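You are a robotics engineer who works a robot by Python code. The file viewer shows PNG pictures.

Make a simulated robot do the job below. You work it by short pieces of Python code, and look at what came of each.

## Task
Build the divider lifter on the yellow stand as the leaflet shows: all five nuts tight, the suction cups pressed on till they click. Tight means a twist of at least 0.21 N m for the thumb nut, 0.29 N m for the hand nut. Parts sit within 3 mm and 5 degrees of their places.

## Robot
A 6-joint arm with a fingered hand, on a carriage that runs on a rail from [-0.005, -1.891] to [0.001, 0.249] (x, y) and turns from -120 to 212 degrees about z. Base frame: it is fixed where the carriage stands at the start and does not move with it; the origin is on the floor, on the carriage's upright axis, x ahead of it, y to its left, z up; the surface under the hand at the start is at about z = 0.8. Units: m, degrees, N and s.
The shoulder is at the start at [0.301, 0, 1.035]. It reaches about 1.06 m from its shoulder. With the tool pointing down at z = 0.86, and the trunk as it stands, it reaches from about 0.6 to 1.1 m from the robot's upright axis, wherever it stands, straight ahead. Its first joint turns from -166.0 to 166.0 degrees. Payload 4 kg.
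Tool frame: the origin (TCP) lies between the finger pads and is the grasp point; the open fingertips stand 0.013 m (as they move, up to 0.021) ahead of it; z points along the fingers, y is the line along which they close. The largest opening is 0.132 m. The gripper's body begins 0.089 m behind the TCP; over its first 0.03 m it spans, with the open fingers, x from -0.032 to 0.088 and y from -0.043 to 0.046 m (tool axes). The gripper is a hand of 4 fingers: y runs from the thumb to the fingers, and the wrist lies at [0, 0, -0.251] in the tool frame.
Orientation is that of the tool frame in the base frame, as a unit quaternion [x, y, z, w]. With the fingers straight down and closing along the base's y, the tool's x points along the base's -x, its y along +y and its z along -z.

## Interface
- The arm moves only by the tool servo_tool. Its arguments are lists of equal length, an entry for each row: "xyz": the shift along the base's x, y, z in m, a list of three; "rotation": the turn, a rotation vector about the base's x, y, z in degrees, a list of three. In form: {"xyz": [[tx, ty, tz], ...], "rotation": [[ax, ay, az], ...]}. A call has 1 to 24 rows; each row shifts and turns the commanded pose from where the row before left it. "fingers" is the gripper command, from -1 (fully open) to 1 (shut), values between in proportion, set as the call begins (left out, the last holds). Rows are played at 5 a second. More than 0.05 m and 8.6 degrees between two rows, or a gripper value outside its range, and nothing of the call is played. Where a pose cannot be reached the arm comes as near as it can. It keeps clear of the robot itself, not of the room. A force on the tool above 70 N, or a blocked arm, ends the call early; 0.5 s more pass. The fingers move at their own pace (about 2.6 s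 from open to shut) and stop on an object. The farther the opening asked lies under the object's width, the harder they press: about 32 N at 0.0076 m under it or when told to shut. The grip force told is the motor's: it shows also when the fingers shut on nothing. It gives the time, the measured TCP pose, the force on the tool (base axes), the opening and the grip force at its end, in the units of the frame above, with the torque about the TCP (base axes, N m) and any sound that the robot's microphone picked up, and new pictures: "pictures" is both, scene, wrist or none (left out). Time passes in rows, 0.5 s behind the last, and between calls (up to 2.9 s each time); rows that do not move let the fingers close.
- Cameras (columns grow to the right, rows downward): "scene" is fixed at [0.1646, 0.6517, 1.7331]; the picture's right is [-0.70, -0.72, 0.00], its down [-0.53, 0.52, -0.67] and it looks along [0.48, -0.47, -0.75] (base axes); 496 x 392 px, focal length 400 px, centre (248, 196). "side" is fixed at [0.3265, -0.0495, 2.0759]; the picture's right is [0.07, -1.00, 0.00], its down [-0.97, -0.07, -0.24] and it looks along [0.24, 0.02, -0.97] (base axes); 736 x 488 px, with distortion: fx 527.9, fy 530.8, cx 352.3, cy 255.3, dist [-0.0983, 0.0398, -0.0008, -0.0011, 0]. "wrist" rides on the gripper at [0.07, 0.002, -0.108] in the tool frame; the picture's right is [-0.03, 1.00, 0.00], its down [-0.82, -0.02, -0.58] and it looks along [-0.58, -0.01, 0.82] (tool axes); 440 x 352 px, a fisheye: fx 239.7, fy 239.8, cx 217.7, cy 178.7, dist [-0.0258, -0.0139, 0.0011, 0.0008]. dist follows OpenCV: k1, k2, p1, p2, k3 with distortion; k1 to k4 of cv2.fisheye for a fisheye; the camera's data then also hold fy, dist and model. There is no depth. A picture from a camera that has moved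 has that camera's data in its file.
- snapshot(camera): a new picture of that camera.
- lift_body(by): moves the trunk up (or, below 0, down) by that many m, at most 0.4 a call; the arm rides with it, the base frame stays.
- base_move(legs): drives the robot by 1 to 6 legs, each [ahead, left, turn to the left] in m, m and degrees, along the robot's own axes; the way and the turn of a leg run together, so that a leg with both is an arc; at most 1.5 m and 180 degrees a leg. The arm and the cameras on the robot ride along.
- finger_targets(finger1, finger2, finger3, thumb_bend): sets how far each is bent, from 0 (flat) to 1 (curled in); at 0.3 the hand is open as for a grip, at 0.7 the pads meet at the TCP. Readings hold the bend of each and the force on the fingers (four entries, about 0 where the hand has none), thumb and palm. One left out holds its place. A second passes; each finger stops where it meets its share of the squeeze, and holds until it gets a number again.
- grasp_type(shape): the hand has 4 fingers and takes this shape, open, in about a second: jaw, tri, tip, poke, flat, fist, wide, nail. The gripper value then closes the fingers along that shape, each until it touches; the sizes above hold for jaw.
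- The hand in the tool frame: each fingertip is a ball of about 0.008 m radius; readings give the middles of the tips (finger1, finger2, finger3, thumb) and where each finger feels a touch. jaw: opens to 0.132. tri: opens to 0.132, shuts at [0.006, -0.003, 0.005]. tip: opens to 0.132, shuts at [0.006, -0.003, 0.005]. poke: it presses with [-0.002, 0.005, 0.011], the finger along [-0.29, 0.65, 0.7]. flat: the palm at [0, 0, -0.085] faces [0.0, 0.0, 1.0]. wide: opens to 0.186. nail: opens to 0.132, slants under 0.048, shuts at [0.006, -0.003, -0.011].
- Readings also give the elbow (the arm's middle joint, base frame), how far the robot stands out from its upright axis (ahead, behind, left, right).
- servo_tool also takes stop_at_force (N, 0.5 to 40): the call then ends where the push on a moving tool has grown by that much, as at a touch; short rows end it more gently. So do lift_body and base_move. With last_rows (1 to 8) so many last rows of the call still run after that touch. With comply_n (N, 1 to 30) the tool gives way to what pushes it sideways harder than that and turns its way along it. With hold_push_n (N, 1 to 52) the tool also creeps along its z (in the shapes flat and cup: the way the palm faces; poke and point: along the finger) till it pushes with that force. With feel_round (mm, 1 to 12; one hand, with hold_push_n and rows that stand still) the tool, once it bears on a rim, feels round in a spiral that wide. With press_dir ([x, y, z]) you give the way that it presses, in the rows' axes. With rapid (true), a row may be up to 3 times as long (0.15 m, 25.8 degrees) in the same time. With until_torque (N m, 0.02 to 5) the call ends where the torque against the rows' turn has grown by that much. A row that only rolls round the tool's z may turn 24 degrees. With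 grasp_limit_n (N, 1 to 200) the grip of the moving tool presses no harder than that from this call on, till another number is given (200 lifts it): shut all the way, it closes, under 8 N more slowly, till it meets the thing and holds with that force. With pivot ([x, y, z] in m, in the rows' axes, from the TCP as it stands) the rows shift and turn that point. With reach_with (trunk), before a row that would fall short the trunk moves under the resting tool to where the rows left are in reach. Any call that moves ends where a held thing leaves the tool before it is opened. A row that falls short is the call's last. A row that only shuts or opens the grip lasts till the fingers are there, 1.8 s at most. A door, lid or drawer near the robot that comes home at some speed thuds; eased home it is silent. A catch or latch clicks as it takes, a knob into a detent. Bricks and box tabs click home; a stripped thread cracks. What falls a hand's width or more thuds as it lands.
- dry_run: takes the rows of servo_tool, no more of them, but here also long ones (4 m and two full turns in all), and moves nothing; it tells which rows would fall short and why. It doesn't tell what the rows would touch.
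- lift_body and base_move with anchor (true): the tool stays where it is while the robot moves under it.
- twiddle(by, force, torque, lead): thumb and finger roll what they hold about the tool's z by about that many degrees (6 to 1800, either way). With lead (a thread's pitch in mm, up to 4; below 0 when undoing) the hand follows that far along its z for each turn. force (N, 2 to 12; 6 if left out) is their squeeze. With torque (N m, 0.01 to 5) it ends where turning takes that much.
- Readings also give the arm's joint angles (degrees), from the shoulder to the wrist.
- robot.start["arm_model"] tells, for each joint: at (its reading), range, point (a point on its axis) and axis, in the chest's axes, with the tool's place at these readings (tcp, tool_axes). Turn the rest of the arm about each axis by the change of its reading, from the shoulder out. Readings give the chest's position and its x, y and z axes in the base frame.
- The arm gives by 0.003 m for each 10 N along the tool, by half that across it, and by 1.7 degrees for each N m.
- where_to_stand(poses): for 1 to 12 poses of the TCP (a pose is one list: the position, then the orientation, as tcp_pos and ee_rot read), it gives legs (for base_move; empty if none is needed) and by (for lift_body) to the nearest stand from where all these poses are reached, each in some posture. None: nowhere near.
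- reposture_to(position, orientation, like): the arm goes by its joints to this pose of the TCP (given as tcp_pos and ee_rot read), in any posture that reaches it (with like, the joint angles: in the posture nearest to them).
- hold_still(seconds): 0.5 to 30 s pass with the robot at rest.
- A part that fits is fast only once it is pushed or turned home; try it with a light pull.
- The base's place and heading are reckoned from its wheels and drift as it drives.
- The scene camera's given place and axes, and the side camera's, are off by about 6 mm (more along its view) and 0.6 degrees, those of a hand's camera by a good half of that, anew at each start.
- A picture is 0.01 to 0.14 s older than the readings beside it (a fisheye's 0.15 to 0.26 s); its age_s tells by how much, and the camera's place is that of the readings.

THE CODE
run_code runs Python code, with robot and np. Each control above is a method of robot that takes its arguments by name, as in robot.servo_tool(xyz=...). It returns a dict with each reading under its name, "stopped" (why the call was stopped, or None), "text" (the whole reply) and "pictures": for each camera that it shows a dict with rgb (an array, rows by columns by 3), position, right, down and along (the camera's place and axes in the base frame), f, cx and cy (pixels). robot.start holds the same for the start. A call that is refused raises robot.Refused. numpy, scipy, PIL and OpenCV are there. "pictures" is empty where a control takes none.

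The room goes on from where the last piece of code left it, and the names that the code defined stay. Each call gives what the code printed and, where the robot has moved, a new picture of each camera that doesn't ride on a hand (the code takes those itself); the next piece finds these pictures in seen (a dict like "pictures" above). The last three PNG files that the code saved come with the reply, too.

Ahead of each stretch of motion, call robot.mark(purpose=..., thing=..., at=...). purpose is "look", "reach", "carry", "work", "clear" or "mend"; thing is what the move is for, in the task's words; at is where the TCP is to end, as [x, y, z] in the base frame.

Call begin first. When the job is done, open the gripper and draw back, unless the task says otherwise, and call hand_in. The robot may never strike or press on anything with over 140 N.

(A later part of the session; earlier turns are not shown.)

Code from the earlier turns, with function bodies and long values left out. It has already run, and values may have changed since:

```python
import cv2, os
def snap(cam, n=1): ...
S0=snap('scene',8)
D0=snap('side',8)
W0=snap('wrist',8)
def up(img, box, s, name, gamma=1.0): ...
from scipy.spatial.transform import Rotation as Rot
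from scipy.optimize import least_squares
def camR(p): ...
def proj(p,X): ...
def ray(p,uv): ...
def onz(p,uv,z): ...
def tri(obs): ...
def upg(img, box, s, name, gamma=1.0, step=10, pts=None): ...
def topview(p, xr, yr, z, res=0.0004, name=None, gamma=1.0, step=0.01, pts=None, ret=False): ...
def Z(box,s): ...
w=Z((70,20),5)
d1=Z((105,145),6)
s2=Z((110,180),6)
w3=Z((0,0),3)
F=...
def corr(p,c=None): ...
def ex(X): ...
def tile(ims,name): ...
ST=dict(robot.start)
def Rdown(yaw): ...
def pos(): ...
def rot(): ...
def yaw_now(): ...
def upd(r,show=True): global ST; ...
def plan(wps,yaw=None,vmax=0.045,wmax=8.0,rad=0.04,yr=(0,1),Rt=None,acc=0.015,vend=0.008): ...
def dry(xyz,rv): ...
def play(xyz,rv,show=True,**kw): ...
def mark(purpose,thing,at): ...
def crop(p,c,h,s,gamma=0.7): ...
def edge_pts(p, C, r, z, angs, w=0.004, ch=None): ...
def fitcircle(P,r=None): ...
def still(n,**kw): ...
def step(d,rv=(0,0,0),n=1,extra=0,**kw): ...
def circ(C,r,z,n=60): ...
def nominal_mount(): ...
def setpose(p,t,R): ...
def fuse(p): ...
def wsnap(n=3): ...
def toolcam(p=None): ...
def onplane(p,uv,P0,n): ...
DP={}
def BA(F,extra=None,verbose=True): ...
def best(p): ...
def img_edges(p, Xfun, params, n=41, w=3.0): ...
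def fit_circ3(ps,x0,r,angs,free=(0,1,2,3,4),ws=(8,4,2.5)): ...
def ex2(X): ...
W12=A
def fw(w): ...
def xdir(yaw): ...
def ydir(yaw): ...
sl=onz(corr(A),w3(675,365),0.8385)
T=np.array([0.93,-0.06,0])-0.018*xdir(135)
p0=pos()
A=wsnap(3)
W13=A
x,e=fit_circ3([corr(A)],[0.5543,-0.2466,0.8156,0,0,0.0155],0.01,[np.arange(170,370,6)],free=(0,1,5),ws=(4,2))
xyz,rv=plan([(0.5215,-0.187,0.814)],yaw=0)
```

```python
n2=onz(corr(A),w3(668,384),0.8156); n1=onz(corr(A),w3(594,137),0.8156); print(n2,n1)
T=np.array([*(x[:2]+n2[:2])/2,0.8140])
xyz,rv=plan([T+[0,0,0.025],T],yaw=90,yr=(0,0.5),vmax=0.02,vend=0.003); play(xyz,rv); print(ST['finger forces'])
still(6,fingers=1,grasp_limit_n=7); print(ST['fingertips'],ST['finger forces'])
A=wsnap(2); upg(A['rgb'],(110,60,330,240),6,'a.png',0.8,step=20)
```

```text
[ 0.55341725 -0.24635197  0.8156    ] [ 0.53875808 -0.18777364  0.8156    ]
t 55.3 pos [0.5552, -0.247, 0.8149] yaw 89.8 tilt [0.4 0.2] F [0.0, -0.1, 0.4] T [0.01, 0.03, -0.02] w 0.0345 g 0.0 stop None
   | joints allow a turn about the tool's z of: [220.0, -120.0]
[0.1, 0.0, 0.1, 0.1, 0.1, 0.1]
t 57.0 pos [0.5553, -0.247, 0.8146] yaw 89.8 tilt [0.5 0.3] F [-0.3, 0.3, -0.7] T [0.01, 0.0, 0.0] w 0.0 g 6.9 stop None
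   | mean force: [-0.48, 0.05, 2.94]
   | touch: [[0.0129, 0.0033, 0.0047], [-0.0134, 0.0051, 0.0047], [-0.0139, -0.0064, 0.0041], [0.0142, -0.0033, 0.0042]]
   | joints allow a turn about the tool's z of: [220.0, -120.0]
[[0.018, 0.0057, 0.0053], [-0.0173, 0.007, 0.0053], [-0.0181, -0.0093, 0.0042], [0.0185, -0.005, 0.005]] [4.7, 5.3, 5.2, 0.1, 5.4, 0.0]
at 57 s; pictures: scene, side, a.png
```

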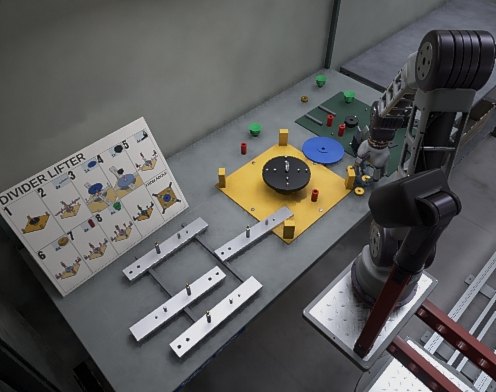

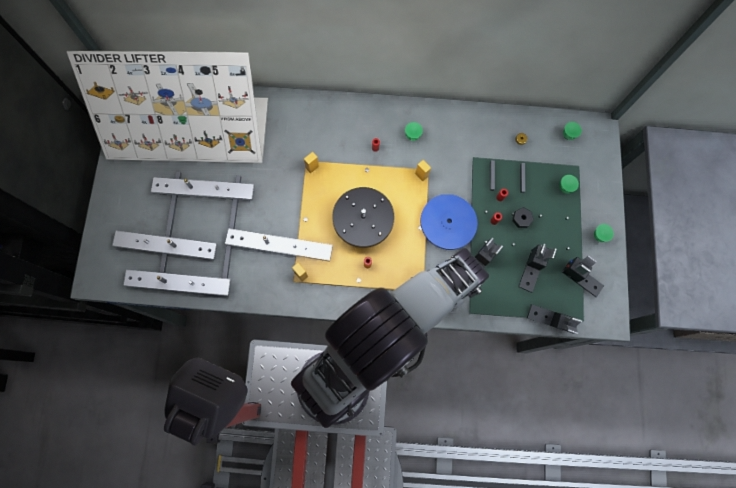

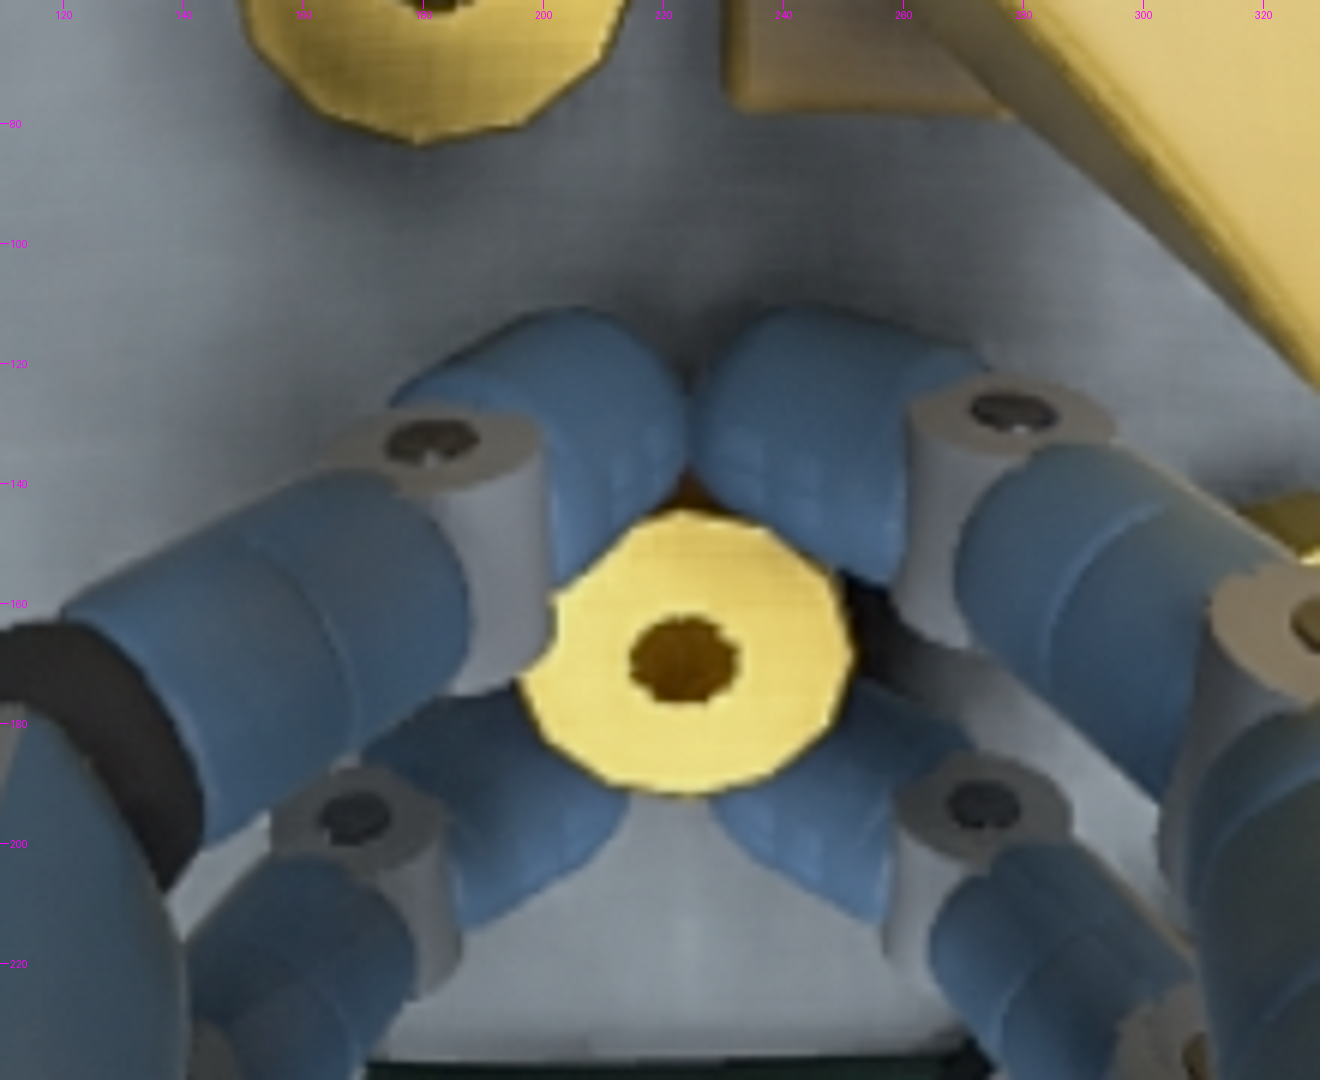

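```python
p0=pos(); T=np.array([0.545,-0.408,p0[2]+0.008])
mark('carry','thumb nut',T)
xyz,rv=plan([p0+[0,0,0.035],T+[0,0,0.028],T],yaw=90,vmax=0.03,vend=0.003,rad=0.02); play(xyz,rv); print(ST['finger forces'])
if not ST['stopped']: still(4,hold_push_n=1.5)
A=wsnap(2); upg(A['rgb'],(0,0,440,352),3,'a.png',0.8,step=20)
```

```text
t 59.3 pos [0.5449, -0.4077, 0.8228] yaw 90.3 tilt [-0.2 -0.3] F [0.0, -0.6, -1.0] T [0.03, 0.01, -0.03] w 0.0 g 7.7 stop None
   | touch: [[0.0146, 0.0009, 0.0029], [-0.0141, 0.0011, 0.0033], [-0.0141, -0.0039, 0.005], [0.0148, -0.0018, 0.0039]]
   | joints allow a turn about the tool's z of: [230.0, -110.0]
[12.0, 8.7, 11.1, 0.0, 7.6, 0.1]
t 60.2 pos [0.5451, -0.4081, 0.8201] yaw 90.3 tilt [-0.2 -0.3] F [-0.7, 0.0, -0.3] T [-0.02, -0.03, -0.01] w 0.0 g 7.0 stop None
   | mean force: [0.23, -0.15, -0.33]
   | touch: [[0.0163, 0.0008, 0.0041], [-0.014, 0.0009, 0.0038], [-0.0136, -0.0042, 0.004], -]
   | joints allow a turn about the tool's z of: [230.0, -110.0]
at 60 s; pictures: scene, side, a.png
```

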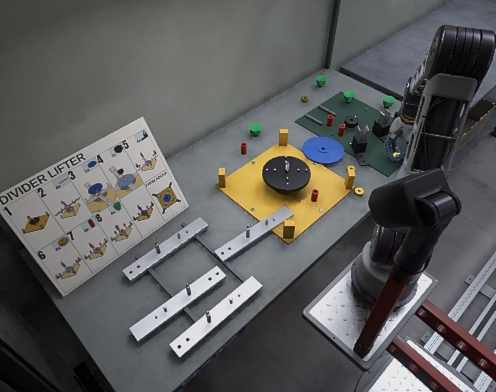

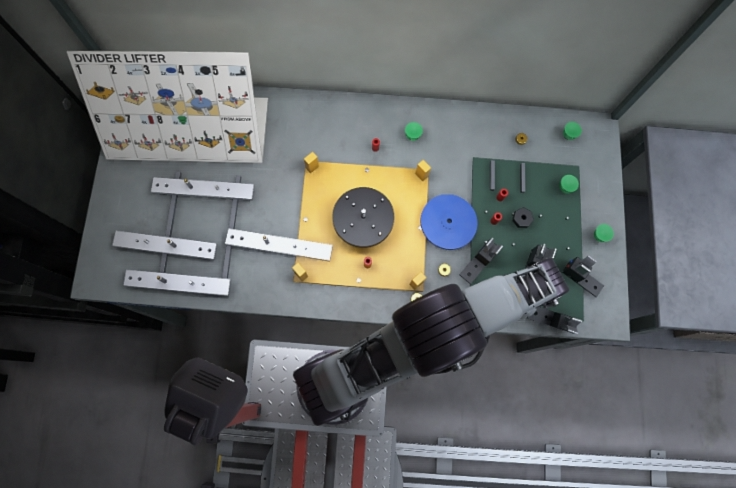

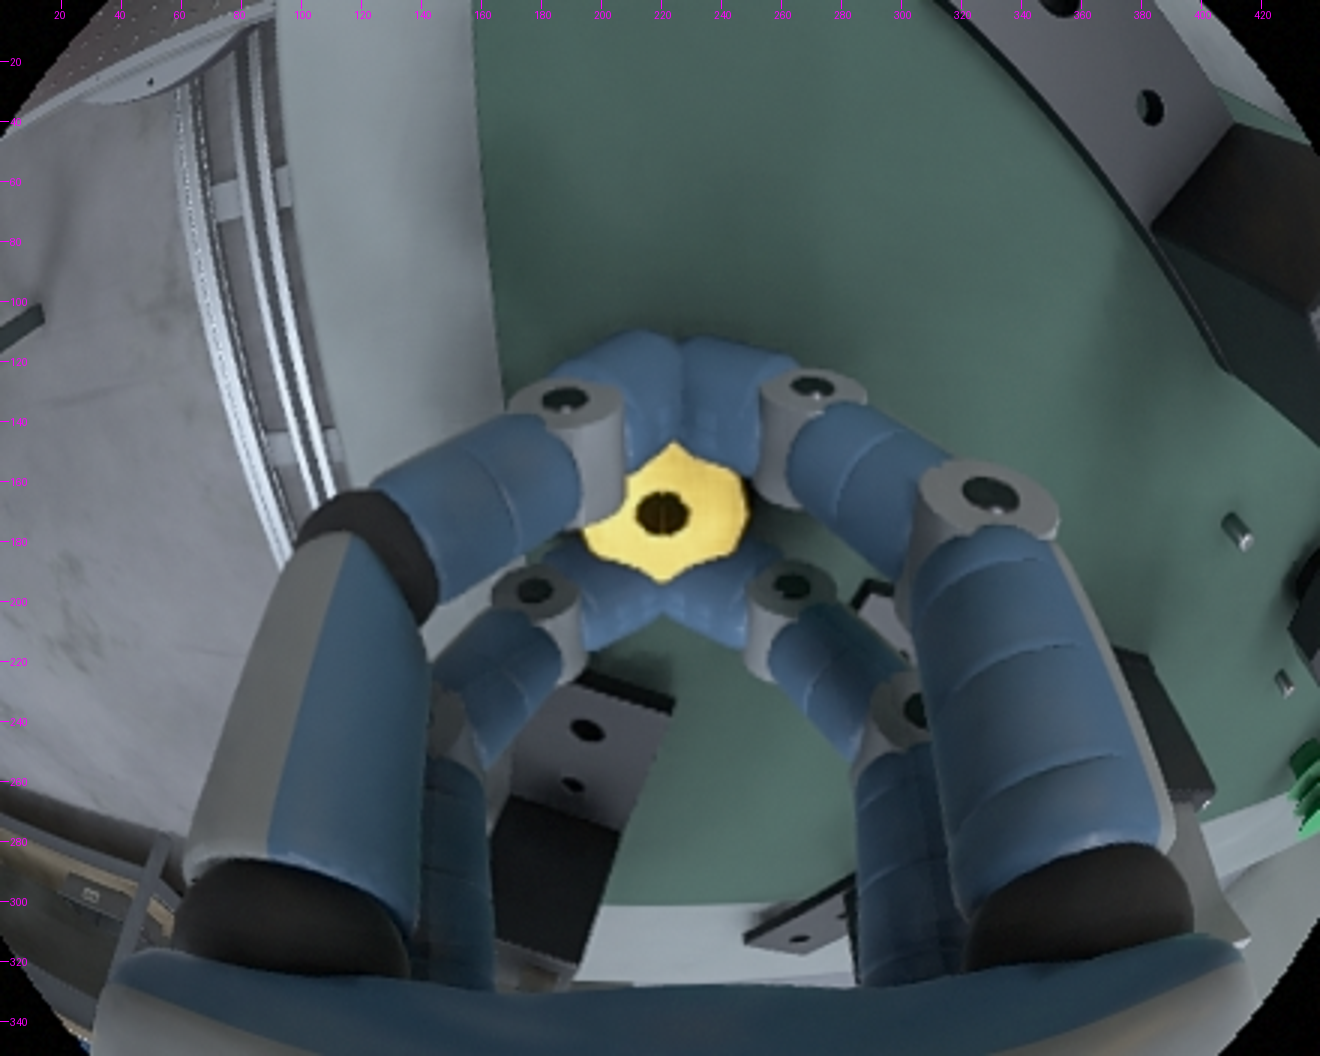

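```python
mark('clear','thumb nut',pos()+[0,0,0.07])
still(3,fingers=fw(0.040)); print(ST['fingertips'])
p0=pos(); T=np.array([n1[0]-0.018,n1[1],0.815])
mark('reach','thumb nut',T)
xyz,rv=plan([p0+[0,0,0.07],(0.525,-0.30,0.925),T+[0,0,0.115]],yaw=0,yr=(0.3,1),rad=0.04)
print(dry(xyz,rv)['text']); play(xyz,rv)
upd(robot.lift_body(by=-0.055)); print(ST['chest position'],ST['joint angles'])
A=wsnap(3); upg(A['rgb'],(0,0,440,352),3,'a.png',0.8,step=20); W14=A
xyz,rv=plan([T],yaw=0); print(dry(xyz,rv)['text'])
```

```text
t 61.6 pos [0.5451, -0.4081, 0.8206] yaw 90.3 tilt [-0.2 -0.3] F [0.5, -0.7, 1.1] T [-0.06, -0.05, -0.02] w 0.0404 g 0.0 stop None
   | mean force: [0.16, -0.05, 0.03]
   | touch: [[0.0227, 0.0283, 0.0136], -, -, -]
   | joints allow a turn about the tool's z of: [230.0, -110.0]
[[0.017, 0.028, 0.0051], [-0.019, 0.0283, 0.0054], [-0.0176, -0.0281, 0.005], [0.0176, -0.0279, 0.0042]]
every row is in reach
fingertips at the last pose, as now bent (base frame): [[0.538, -0.216, 0.925], [0.502, -0.216, 0.925], [0.502, -0.16, 0.925], [0.538, -0.16, 0.925]]
t 65.0 pos [0.5199, -0.1898, 0.9293] yaw -0.3 tilt [ 0.1 -0.5] F [-0.6, 0.5, 0.0] T [-0.01, 0.02, -0.01] w 0.0405 g 0.1 stop None
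   | joints allow a turn about the tool's z of: [120.0, -220.0]
t 66.3 pos [0.5192, -0.189, 0.8757] yaw -0.1 tilt [ 0.2 -0.3] F [0.5, -0.3, 0.3] T [0.0, 0.03, -0.01] w 0.0405 g 0.1 stop None
[0.3194, 0.0003, 0.891] [43.2, -13.0, 0.0, 138.5, -0.1, 54.2, 47.0]
every row is in reach
fingertips at the last pose, as now bent (base frame): [[0.539, -0.215, 0.809], [0.503, -0.215, 0.809], [0.503, -0.159, 0.809], [0.539, -0.159, 0.809]]
at 66 s; pictures: scene, side, a.png
```

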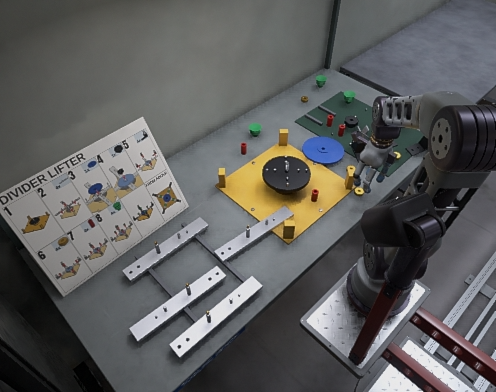

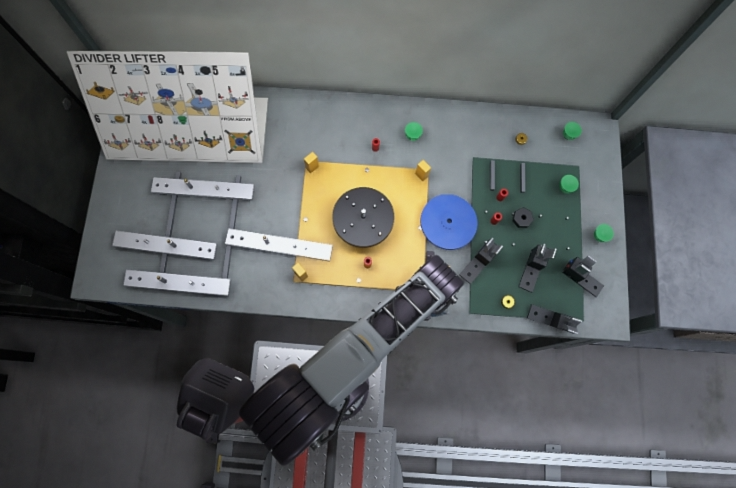

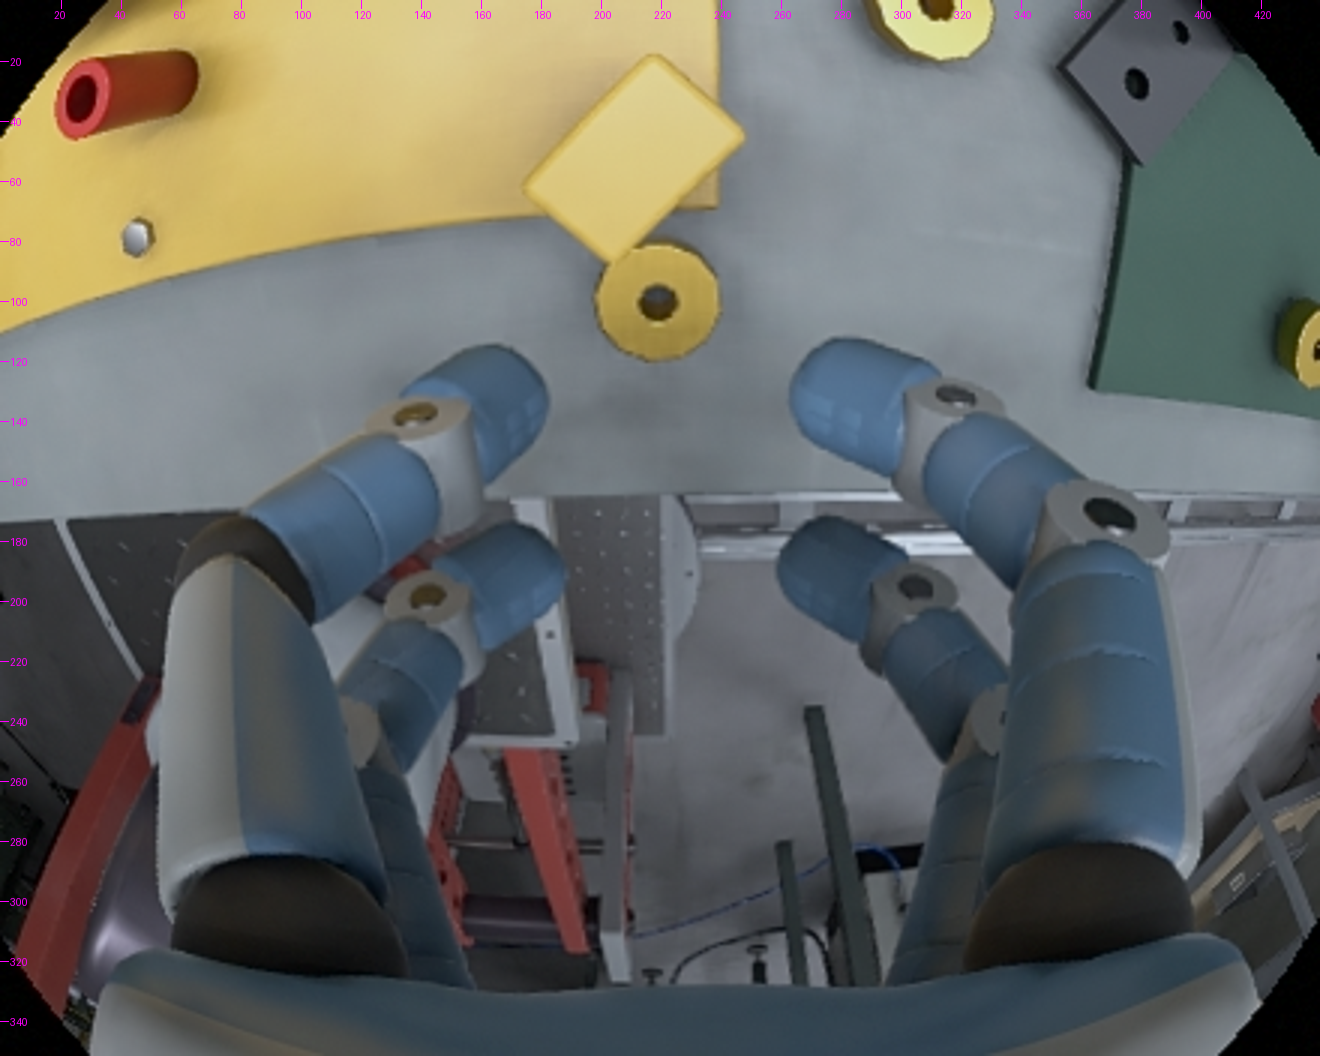

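```python
F['n1']+=[(W13,w3(594,137)),(W14,w3(658,302))]; F['n2']+=[(W13,w3(668,384))]
F['mm_t1']=[(W14,w3(654,54)),(W13,w3(943,174))]; F['mm_t2']=[(W14,w3(745,135)),(W13,w3(857,249))]
F['mm_t3']=[(W14,w3(611,266)),(W13,w3(722,111))]; F['mm_t4']=[(W14,w3(523,187)),(W13,w3(816,30))]
F['sl1']+=[(W14,w3(82,97))]; F['scr_n']+=[(W14,w3(137,237))]; F['b1_h']+=[(W14,w3(1137,83))]; F['b1_d']+=[(W14,w3(1181,32))]
F['sl3']+=[(W13,w3(1249,746)),(W12,w3(289,523))]; F['sl4']+=[(W12,w3(167,389))]; F['sl2']+=[(W12,w3(812,403))]; F['n4']+=[(W12,w3(567,753))]
F['p1']+=[(W12,w3(275,343))]; F['p2']+=[(W12,w3(129,224))]; F['p3']+=[(W12,w3(81,363))]
def ex2(X):
    r=ex(X)
    z=np.array([X[k][2] for k in ['pm_f1','pm_f2','mm_f1','mm_f2']]); r+=list((z-0.809)/0.0015)
    z=np.array([X[k][2] for k in ['mm_t1','mm_t2','mm_t3','mm_t4','post_pp']]); r+=list((z-z.mean())/0.0005)
    return r
PT=BA(F,ex2,verbose=False)
for k in ['stud','mm_o','pp_o','n1','n3','n4','sl1','sl2','sl3','sl4','hn','cup1','A_h1','D_h1','post_pp','pm_f1','b1_h','p1','mm_t1','mm_t2','mm_t3','mm_t4']: print(k,np.round(PT[k],4))
print({i:np.round(DP[id(p)]*1000,1) for i,p in ((12,W12),(13,W13),(14,W14))})
n1=onz(corr(W14),w3(658,302),PT['n1'][2]); print(n1)
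T=np.array([n1[0]-0.018,n1[1],0.8155])
xyz,rv=plan([T+[0,0,0.025],T],yaw=0,yr=(0,0.5),vmax=0.02,vend=0.003); play(xyz,rv); print(ST['finger forces'])
still(5,fingers=1,grasp_limit_n=7); print(ST['fingertips'],ST['finger forces'])
A=wsnap(2); upg(A['rgb'],(110,60,330,240),6,'a.png',0.8,step=20)
```

```text
scene [ 0.7 -1.2  3.5] [ 0.3  -0.36 -0.05]
side [-1.4 -0.2 -1.4] [-0.32 -0.11 -0.16]
wrist [-2.9 -0.3  4.5] [-0.39  0.02 -0.16]
wrist sd [0.37 0.61 0.75] [0.08 0.09 0.1 ]
stud [ 0.7198 -0.0425  0.909 ]
mm_o [ 0.6769 -0.0845  0.8811]
pp_o [ 0.7611 -0.0005  0.8809]
n1 [ 0.5388 -0.187   0.8165]
n3 [ 0.6163 -0.2508  0.8166]
n4 [ 0.9835 -0.4449  0.8174]
sl1 [ 0.6167 -0.0609  0.8475]
sl2 [ 0.9147 -0.2426  0.8393]
sl3 [ 0.8162 -0.3896  0.8455]
sl4 [ 0.7524 -0.3744  0.8455]
hn [ 0.759  -0.4422  0.8346]
cup1 [ 0.9719 -0.157   0.8362]
A_h1 [0.6575 0.2775 0.8252]
D_h1 [0.78   0.489  0.8248]
post_pp [0.8601 0.0973 0.8691]
pm_f1 [ 0.8446 -0.1879  0.8097]
b1_h [ 0.6095 -0.3117  0.8131]
p1 [ 0.7738 -0.3529  0.8156]
mm_t1 [ 0.5945 -0.1871  0.869 ]
mm_t2 [ 0.5817 -0.2002  0.8692]
mm_t3 [ 0.5612 -0.1799  0.8699]
mm_t4 [ 0.5745 -0.1669  0.8691]
{12: array([ 0.1, -0.2, -0. ,  0.8, -0.9,  1.7]), 13: array([ 0.1,  0.5, -0.9, -1.2,  2. ,  1.8]), 14: array([-0.2, -0.8,  0.7, -0. , -0.9, -2. ])}
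[ 0.53834155 -0.18721276  0.81648749]
t 67.5 pos [0.5209, -0.1853, 0.8142] yaw 0.0 tilt [-0.2  0.1] F [0.0, -0.5, -0.1] T [-0.02, 0.0, 0.02] w 0.0405 g 0.0 stop None
   | joints allow a turn about the tool's z of: [120.0, -220.0]
[0.0, 0.1, 0.0, 0.1, 0.1, 0.0]
t 69.6 pos [0.5208, -0.1858, 0.8142] yaw 0.0 tilt [-0.2  0.1] F [-0.1, 0.2, 0.1] T [0.0, 0.0, 0.03] w 0.0162 g 6.9 stop None
   | mean force: [0.09, 0.07, -0.04]
   | touch: [[0.0178, 0.0145, 0.0051], -, -, [0.018, -0.0133, 0.0055]]
   | joints allow a turn about the tool's z of: [120.0, -220.0]
[[0.0177, 0.0198, 0.0051], [-0.0184, 0.0064, 0.0037], [-0.0187, -0.0067, 0.0037], [0.018, -0.0187, 0.0048]] [5.0, 0.0, 0.0, 0.1, 5.0, 0.1]
at 70 s; pictures: scene, side, a.png
```

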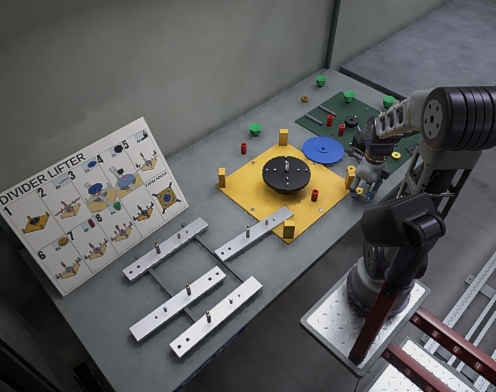

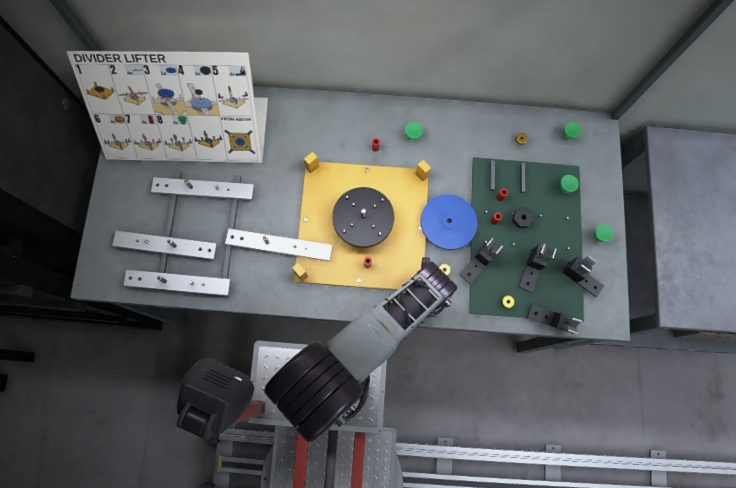

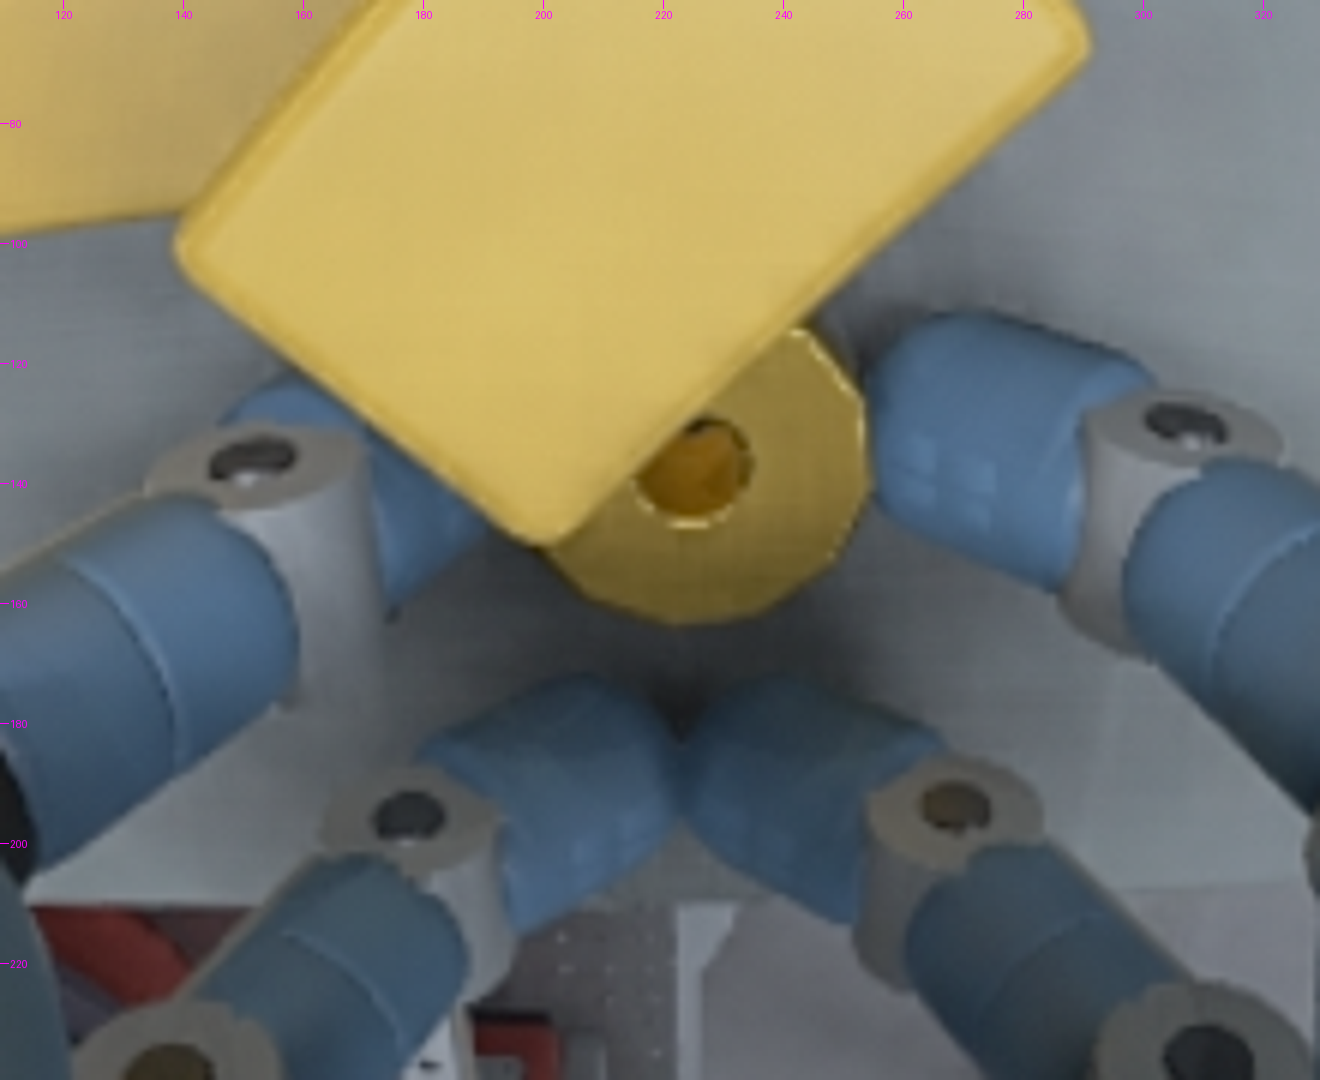

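```python
p0=pos(); T=np.array([0.522,-0.348,p0[2]+0.0075])
mark('carry','thumb nut',T)
xyz,rv=plan([p0+[-0.002,0,0.03],T+[-0.002,0,0.024],T],yaw=0,vmax=0.03,vend=0.003,rad=0.02); play(xyz,rv); print(ST['finger forces'])
if not ST['stopped']: still(4,hold_push_n=1.5)
A=wsnap(2); upg(A['rgb'],(110,60,330,240),5,'a.png',0.8,step=20)
```

```text
t 71.8 pos [0.523, -0.3498, 0.8226] yaw -0.1 tilt [0.2 0.2] F [0.9, 0.8, -0.6] T [0.02, 0.04, 0.01] w 0.0157 g 7.1 stop None
   | touch: [[0.0175, 0.0148, 0.005], -, -, [0.0186, -0.013, 0.0054]]
   | joints allow a turn about the tool's z of: [140.0, -200.0]
[6.0, 0.1, 0.0, 0.1, 5.9, 0.1]
t 72.8 pos [0.5215, -0.3501, 0.8215] yaw -0.1 tilt [0.2 0.2] F [0.2, 0.1, -1.3] T [0.03, 0.0, -0.03] w 0.0157 g 7.5 stop None
   | mean force: [-0.33, -0.02, -0.38]
   | touch: [[0.0183, 0.0145, 0.0057], -, -, [0.0183, -0.0128, 0.0051]]
   | joints allow a turn about the tool's z of: [140.0, -200.0]
at 73 s; pictures: scene, side, a.png
```

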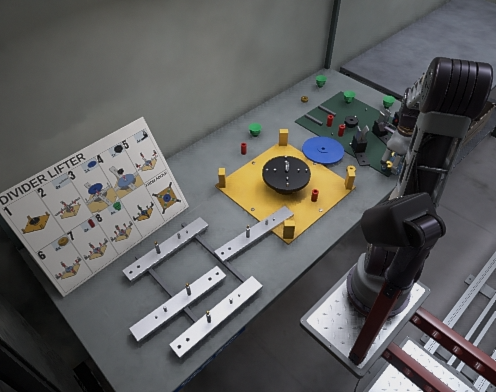

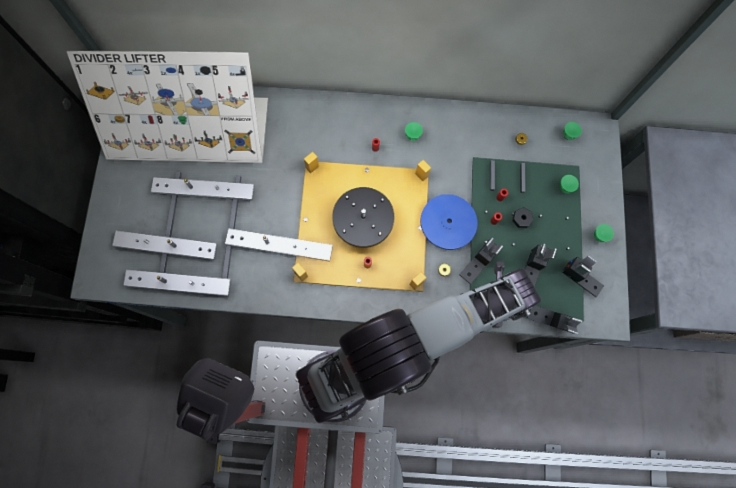

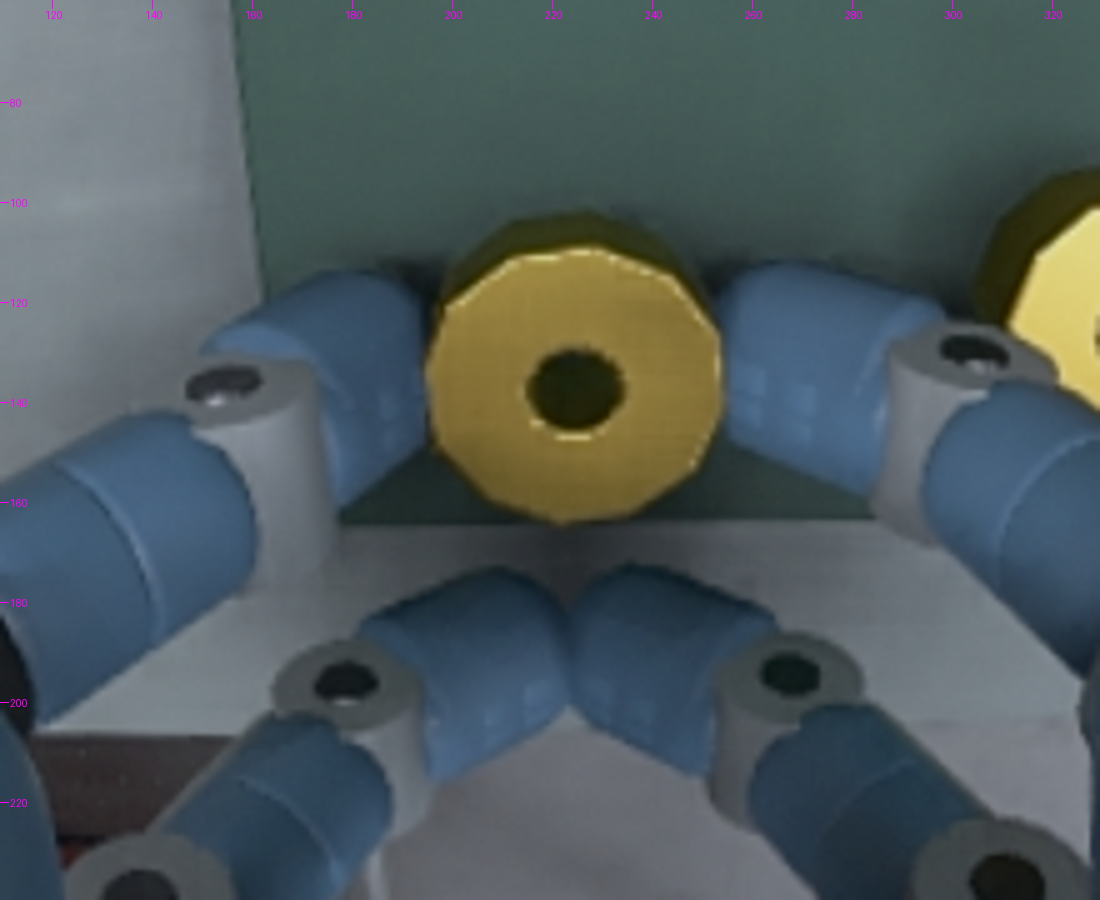

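```python
step((0,0,-0.0012))
mark('clear','thumb nut',pos()+[0,0,0.07])
still(2,fingers=fw(0.040)); print(ST['fingertips'])
def arm_from_holes(h1,h2,post):
    d=np.array(post[:2])-np.array(h1[:2]); ang=np.degrees(np.arctan2(d[1],d[0])); return ang
ARMS={}
for k in 'ABCD':
    h1=PT[k+'_h1']; a=arm_from_holes(h1,PT[k+'_h2'],PT[k+'_post']); ARMS[k]=(h1,a)
    print(k,np.round(h1,4),round(a,2),np.linalg.norm((PT[k+'_h2']-h1)[:2]),np.linalg.norm((PT[k+'_post']-h1)[:2]),PT[k+'_post'][2]-h1[2])
h1,a=ARMS['A']; G=h1+0.074*xdir(a); G[2]=0.8235
mark('reach','arm',G)
p0=pos()
xyz,rv=plan([p0+[0,0,0.10],(0.60,-0.15,0.96),(0.645,0.19,0.96),(G[0],G[1],0.905)],yaw=a+180,yr=(0.15,0.9),rad=0.05)
print(dry(xyz,rv)['text']); play(xyz,rv)
upd(robot.grasp_type(shape='jaw'))
A=wsnap(4); upg(A['rgb'],(0,0,440,352),3,'a.png',0.8,step=20); W15=A
```

```text
t 73.2 pos [0.5215, -0.3501, 0.821] yaw -0.1 tilt [0.2 0.2] F [0.5, 0.9, 2.0] T [0.0, -0.02, 0.02] w 0.0163 g 6.9 stop None
   | touch: [[0.018, 0.0138, 0.0051], -, -, [0.0184, -0.0134, 0.0056]]
   | joints allow a turn about the tool's z of: [140.0, -200.0]
t 75.7 pos [0.5215, -0.3505, 0.8211] yaw -0.1 tilt [ 0.2 -0. ] F [-0.5, -1.1, 2.6] T [-0.06, -0.05, -0.02] w 0.0412 g 2.4 stop None
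   | mean force: [0.0, 0.18, 2.35]
   | touch: [[0.0168, 0.0317, 0.0148], -, -, [0.0149, -0.032, 0.0146]]
   | joints allow a turn about the tool's z of: [140.0, -200.0]
[[0.0181, 0.032, 0.0043], [-0.0183, 0.0281, 0.0051], [-0.0183, -0.0271, 0.0047], [0.0179, -0.0287, 0.0064]]
A [0.6575 0.2775 0.8252] -94.96 0.024104739530169235 0.08978427567392859 0.044989063612133395
B [0.6194 0.3295 0.8255] 87.01 0.02409265186280952 0.08812521525328786 0.04495044126287706
C [0.5358 0.5174 0.8249] -91.08 0.023856145270374277 0.08946973227058808 0.04701062112081744
D [0.78   0.489  0.8248] -89.69 0.024256962816048024 0.08845756643768325 0.04604912948564199
every row is in reach
fingertips at the last pose, as now bent (base frame): [[0.685, 0.22, 0.898], [0.678, 0.184, 0.898], [0.623, 0.189, 0.898], [0.624, 0.225, 0.897]]
t 79.8 pos [0.6516, 0.2039, 0.9032] yaw 85.1 tilt [-0.2 -0.1] F [-0.8, -1.2, 0.0] T [0.0, 0.0, 0.01] w 0.0403 g 0.1 stop None
   | joints allow a turn about the tool's z of: [130.0, -200.0]
t 80.7 pos [0.6515, 0.2038, 0.9035] yaw 85.1 tilt [-0.2  0.1] F [0.1, 0.5, -0.4] T [-0.01, 0.04, -0.01] w 0.1224 g 0.2 stop None
at 81 s; pictures: scene, side, a.png
```

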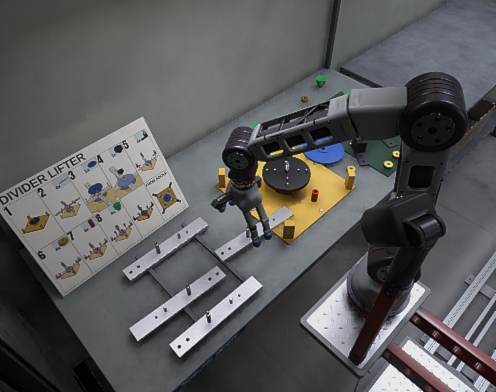

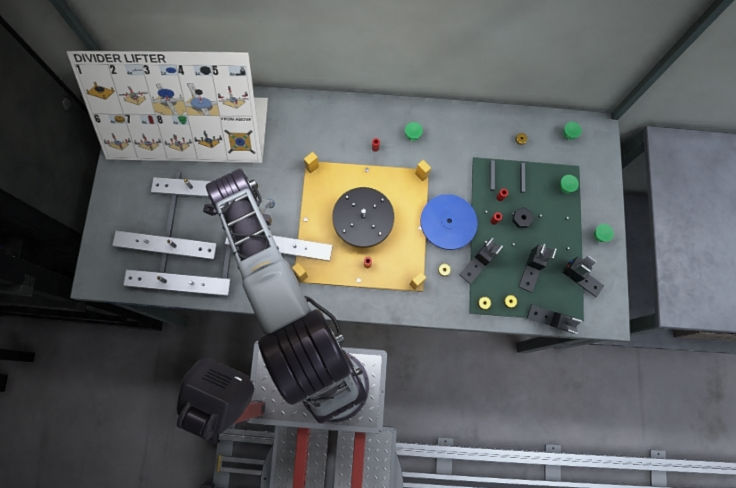

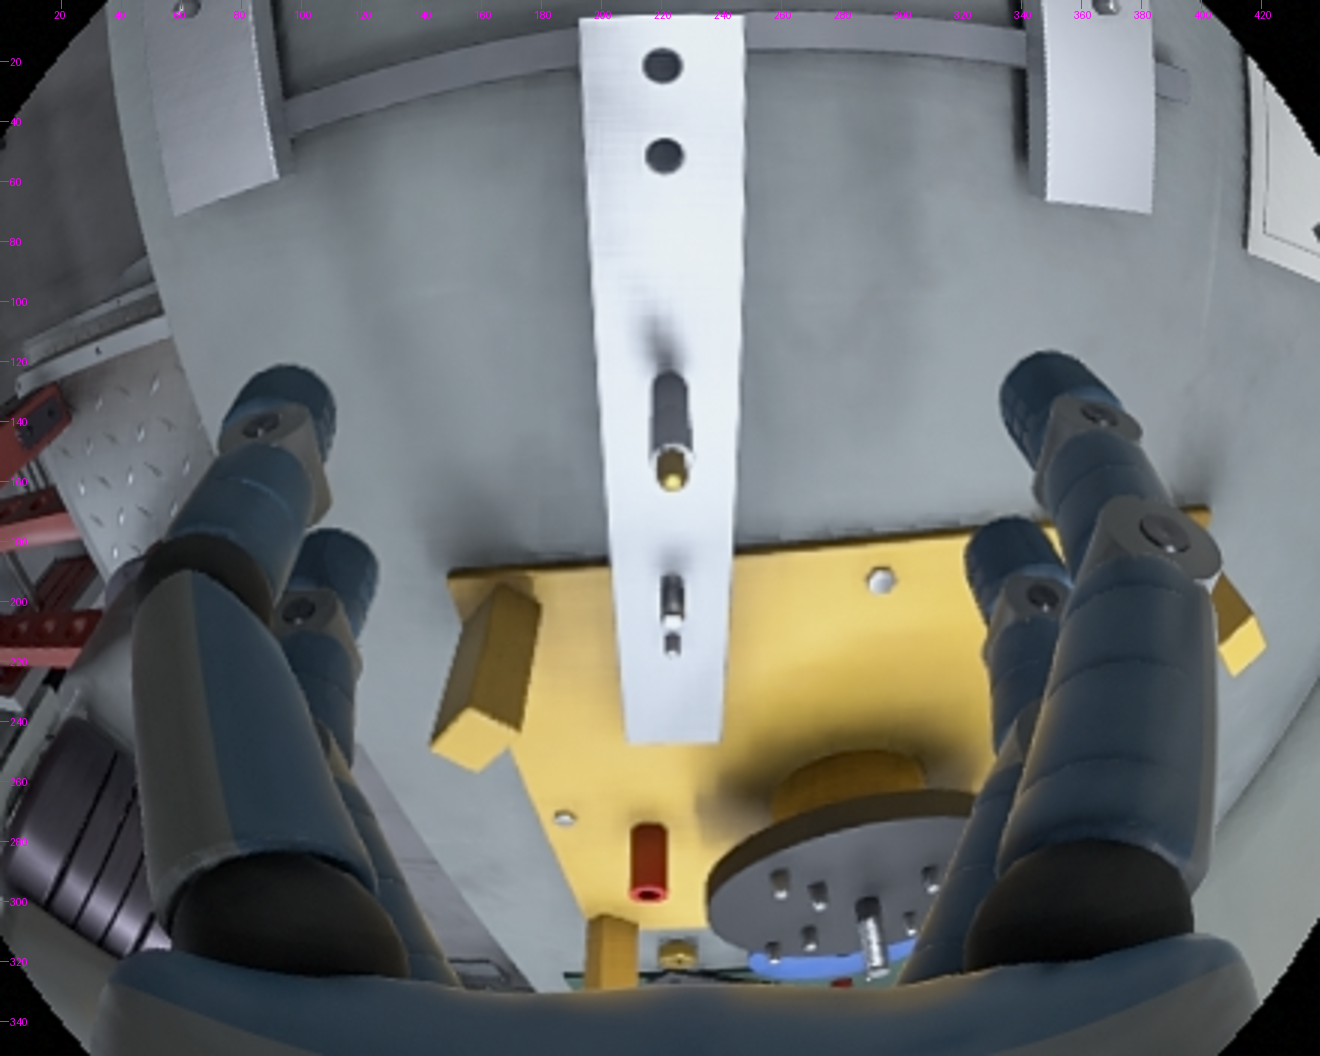

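```python
from scipy.ndimage import gaussian_filter1d
def seg(a,b,n):
    a,b=np.array(a,float),np.array(b,float); t=(np.arange(n)+0.5)/n; P=a+t[:,None]*(b-a); d=(b-a)/np.linalg.norm(b-a)
    return P,np.tile(d,(n,1))
def cir(c,r,a0=0,a1=360,n=24):
    A=np.radians(a0+(np.arange(n)+0.5)/n*(a1-a0)); P=np.array(c,float)+np.c_[r*np.cos(A),r*np.sin(A),0*A]
    return P,np.c_[-np.sin(A),np.cos(A),0*A]
def cat(*e): return np.concatenate([x[0] for x in e]),np.concatenate([x[1] for x in e])
def find_edges(p,X,Tg,w,lum=False):
    img=p['rgb'].astype(np.float32)
    if lum: img=img.mean(2,keepdims=True).repeat(3,2)
    uv=proj(p,X); tg=proj(p,X+1e-4*Tg)-uv; tg/=np.linalg.norm(tg,axis=1)[:,None]
    nr=np.c_[-tg[:,1],tg[:,0]]; n=int(20*(w+1))+1; t=np.linspace(-w-1,w+1,n)
    U=(uv[:,None,:]+t[None,:,None]*nr[:,None,:]).astype(np.float32)
    v=sum(cv2.remap(img,U[...,0]+np.float32(k)*tg[:,0:1].astype(np.float32),U[...,1]+np.float32(k)*tg[:,1:2].astype(np.float32),cv2.INTER_CUBIC) for k in (-0.7,0,0.7))/3
    g=np.linalg.norm(gaussian_filter1d(v,6,axis=1,order=1),axis=2)*10; g[:,:10]=0; g[:,-10:]=0; i=np.argmax(g,1)
    H,Wd=img.shape[:2]; ok=(uv[:,0]>2)&(uv[:,0]<Wd-3)&(uv[:,1]>1.5)&(uv[:,1]<H-3)&(g.max(1)>5)&(i>10)&(i<n-11)
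    return uv+t[i][:,None]*nr,nr,ok
def fit_model(items,x0,free,prior=None,ws=(5,3,1.5),name=None,box=None,s=4,gamma=0.8,lum=False):
    # items: list of (picture, fun(x)->(points,tangents)); x: parameter vector
    x=np.array(x0,float); free=list(free)
    for w_ in ws:
        E=[find_edges(p,*f(x),w_,lum) for p,f in items]
        def res(y):
            z=x.copy(); z[free]=y
            r=[(((proj(p,f(z)[0])-e[0])*e[1]).sum(1))[e[2]] for (p,f),e in zip(items,E)]
            r=np.concatenate(r)/0.3; r=np.sign(r)*np.sqrt(np.log1p(r*r/2)*2)
            return np.r_[r,prior(z)] if prior else r
        so=least_squares(res,x[free],x_scale=0.001); x[free]=so.x
    sd=np.zeros(len(x)); sd[free]=np.sqrt(np.abs(np.diag(np.linalg.pinv(so.jac.T@so.jac))))
    if name:
        p,f=items[0]; upg(p['rgb'],box or (0,0,p['rgb'].shape[1],p['rgb'].shape[0]),s,name,gamma,step=20,pts=proj(p,f(x)[0]))
    return x,sd,np.median(np.abs(so.fun))*0.3,sum(e[2].sum() for e in E)
def posed(x,PTg):
    R=(Rot.from_euler('z',x[3])*Rot.from_euler('y',x[4])*Rot.from_euler('x',x[5])).as_matrix()
    return x[:3]+PTg[0]@R.T,PTg[1]@R.T
def poseR(x): return (Rot.from_euler('z',x[3])*Rot.from_euler('y',x[4])*Rot.from_euler('x',x[5])).as_matrix()
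def arm_edges(hw=0.020,u0=-0.014,u1=0.248,rh=0.0045,sp=0.024,gap=None):
    L=[cir((0,0,0),rh),cir((sp,0,0),rh),seg((u0,-hw*.8,0),(u0,hw*.8,0),10),seg((u1,-hw*.8,0),(u1,hw*.8,0),10)]
    for sg in (-1,1):
        if gap is None: L+=[seg((-0.01,sg*hw,0),(0.24,sg*hw,0),60)]
        else: L+=[seg((-0.01,sg*hw,0),(gap[0],sg*hw,0),25),seg((gap[1],sg*hw,0),(0.24,sg*hw,0),25)]
    return cat(*L)
h1,a=ARMS['A']
f=lambda x: posed(x,arm_edges(*x[6:11]))
fs=lambda x: posed(x,arm_edges(*x[6:11]))
x,sd,e,n=fit_model([(corr(W15),f),(best(W0),f)],[*h1,np.radians(a),0.012,0,0.02,-0.014,0.248,0.0045,0.024],[0,1,2,3,4,6,7,8,9,10],name='a.png',box=(150,0,300,260),s=4,lum=True)
print(np.round(x[:3],4),np.degrees(x[3:6]),np.round(x[6:]*1000,2),np.round(sd*1000,2),e,n)
for nm,o in {'post':[(corr(W15),w3(673,482)),(corr(S0),s2(828,277)),(corr(D0),d1(957,553)),(best(W0),w3(1040,304))],
  'stud':[(corr(W15),w3(673,623)),(best(W0),w(1165,345))],'dowel':[(corr(W15),w3(673,652)),(best(W0),w(1080,327))]}.items():
    X,e=tri(o); print(nm,np.round(poseR(x).T@(X-x[:3]),4),e)
for nm,uv in [('postfoot',w3(670,390)),('studfoot',w3(672,585)),('dowelfoot',w3(672,641))]:
    print(nm,np.round(poseR(x).T@(onplane(corr(W15),uv,x[:3],poseR(x)[:,2])-x[:3]),4))
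upg(W15['rgb'],(195,115,255,230),10,'b.png',1.0)
```

```text
[0.6577 0.2792 0.8246] [-94.78350345   0.95400589   0.        ] [ 19.54 -13.74 248.76   4.69  23.93] [0.03 0.07 0.19 0.32 1.15 0.   0.03 0.1  0.18 0.03 0.1 ] 0.11216706578484342 376
post [0.0906 0.     0.0469] [array([-0.17,  0.33]), array([0.  , 0.13]), array([0.01, 0.2 ]), array([0.  , 0.51])]
stud [ 0.1599 -0.0005  0.0189] [array([-0.48, -0.09]), array([-0.07,  0.26])]
dowel [ 0.1857 -0.0001  0.0066] [array([0.03, 0.01]), array([ 0.  , -0.02])]
postfoot [ 0.0894  0.0001 -0.    ]
studfoot [ 0.1604 -0.0001  0.    ]
dowelfoot [ 0.1869 -0.0004  0.    ]
at 81 s; pictures: a.png, b.png
```

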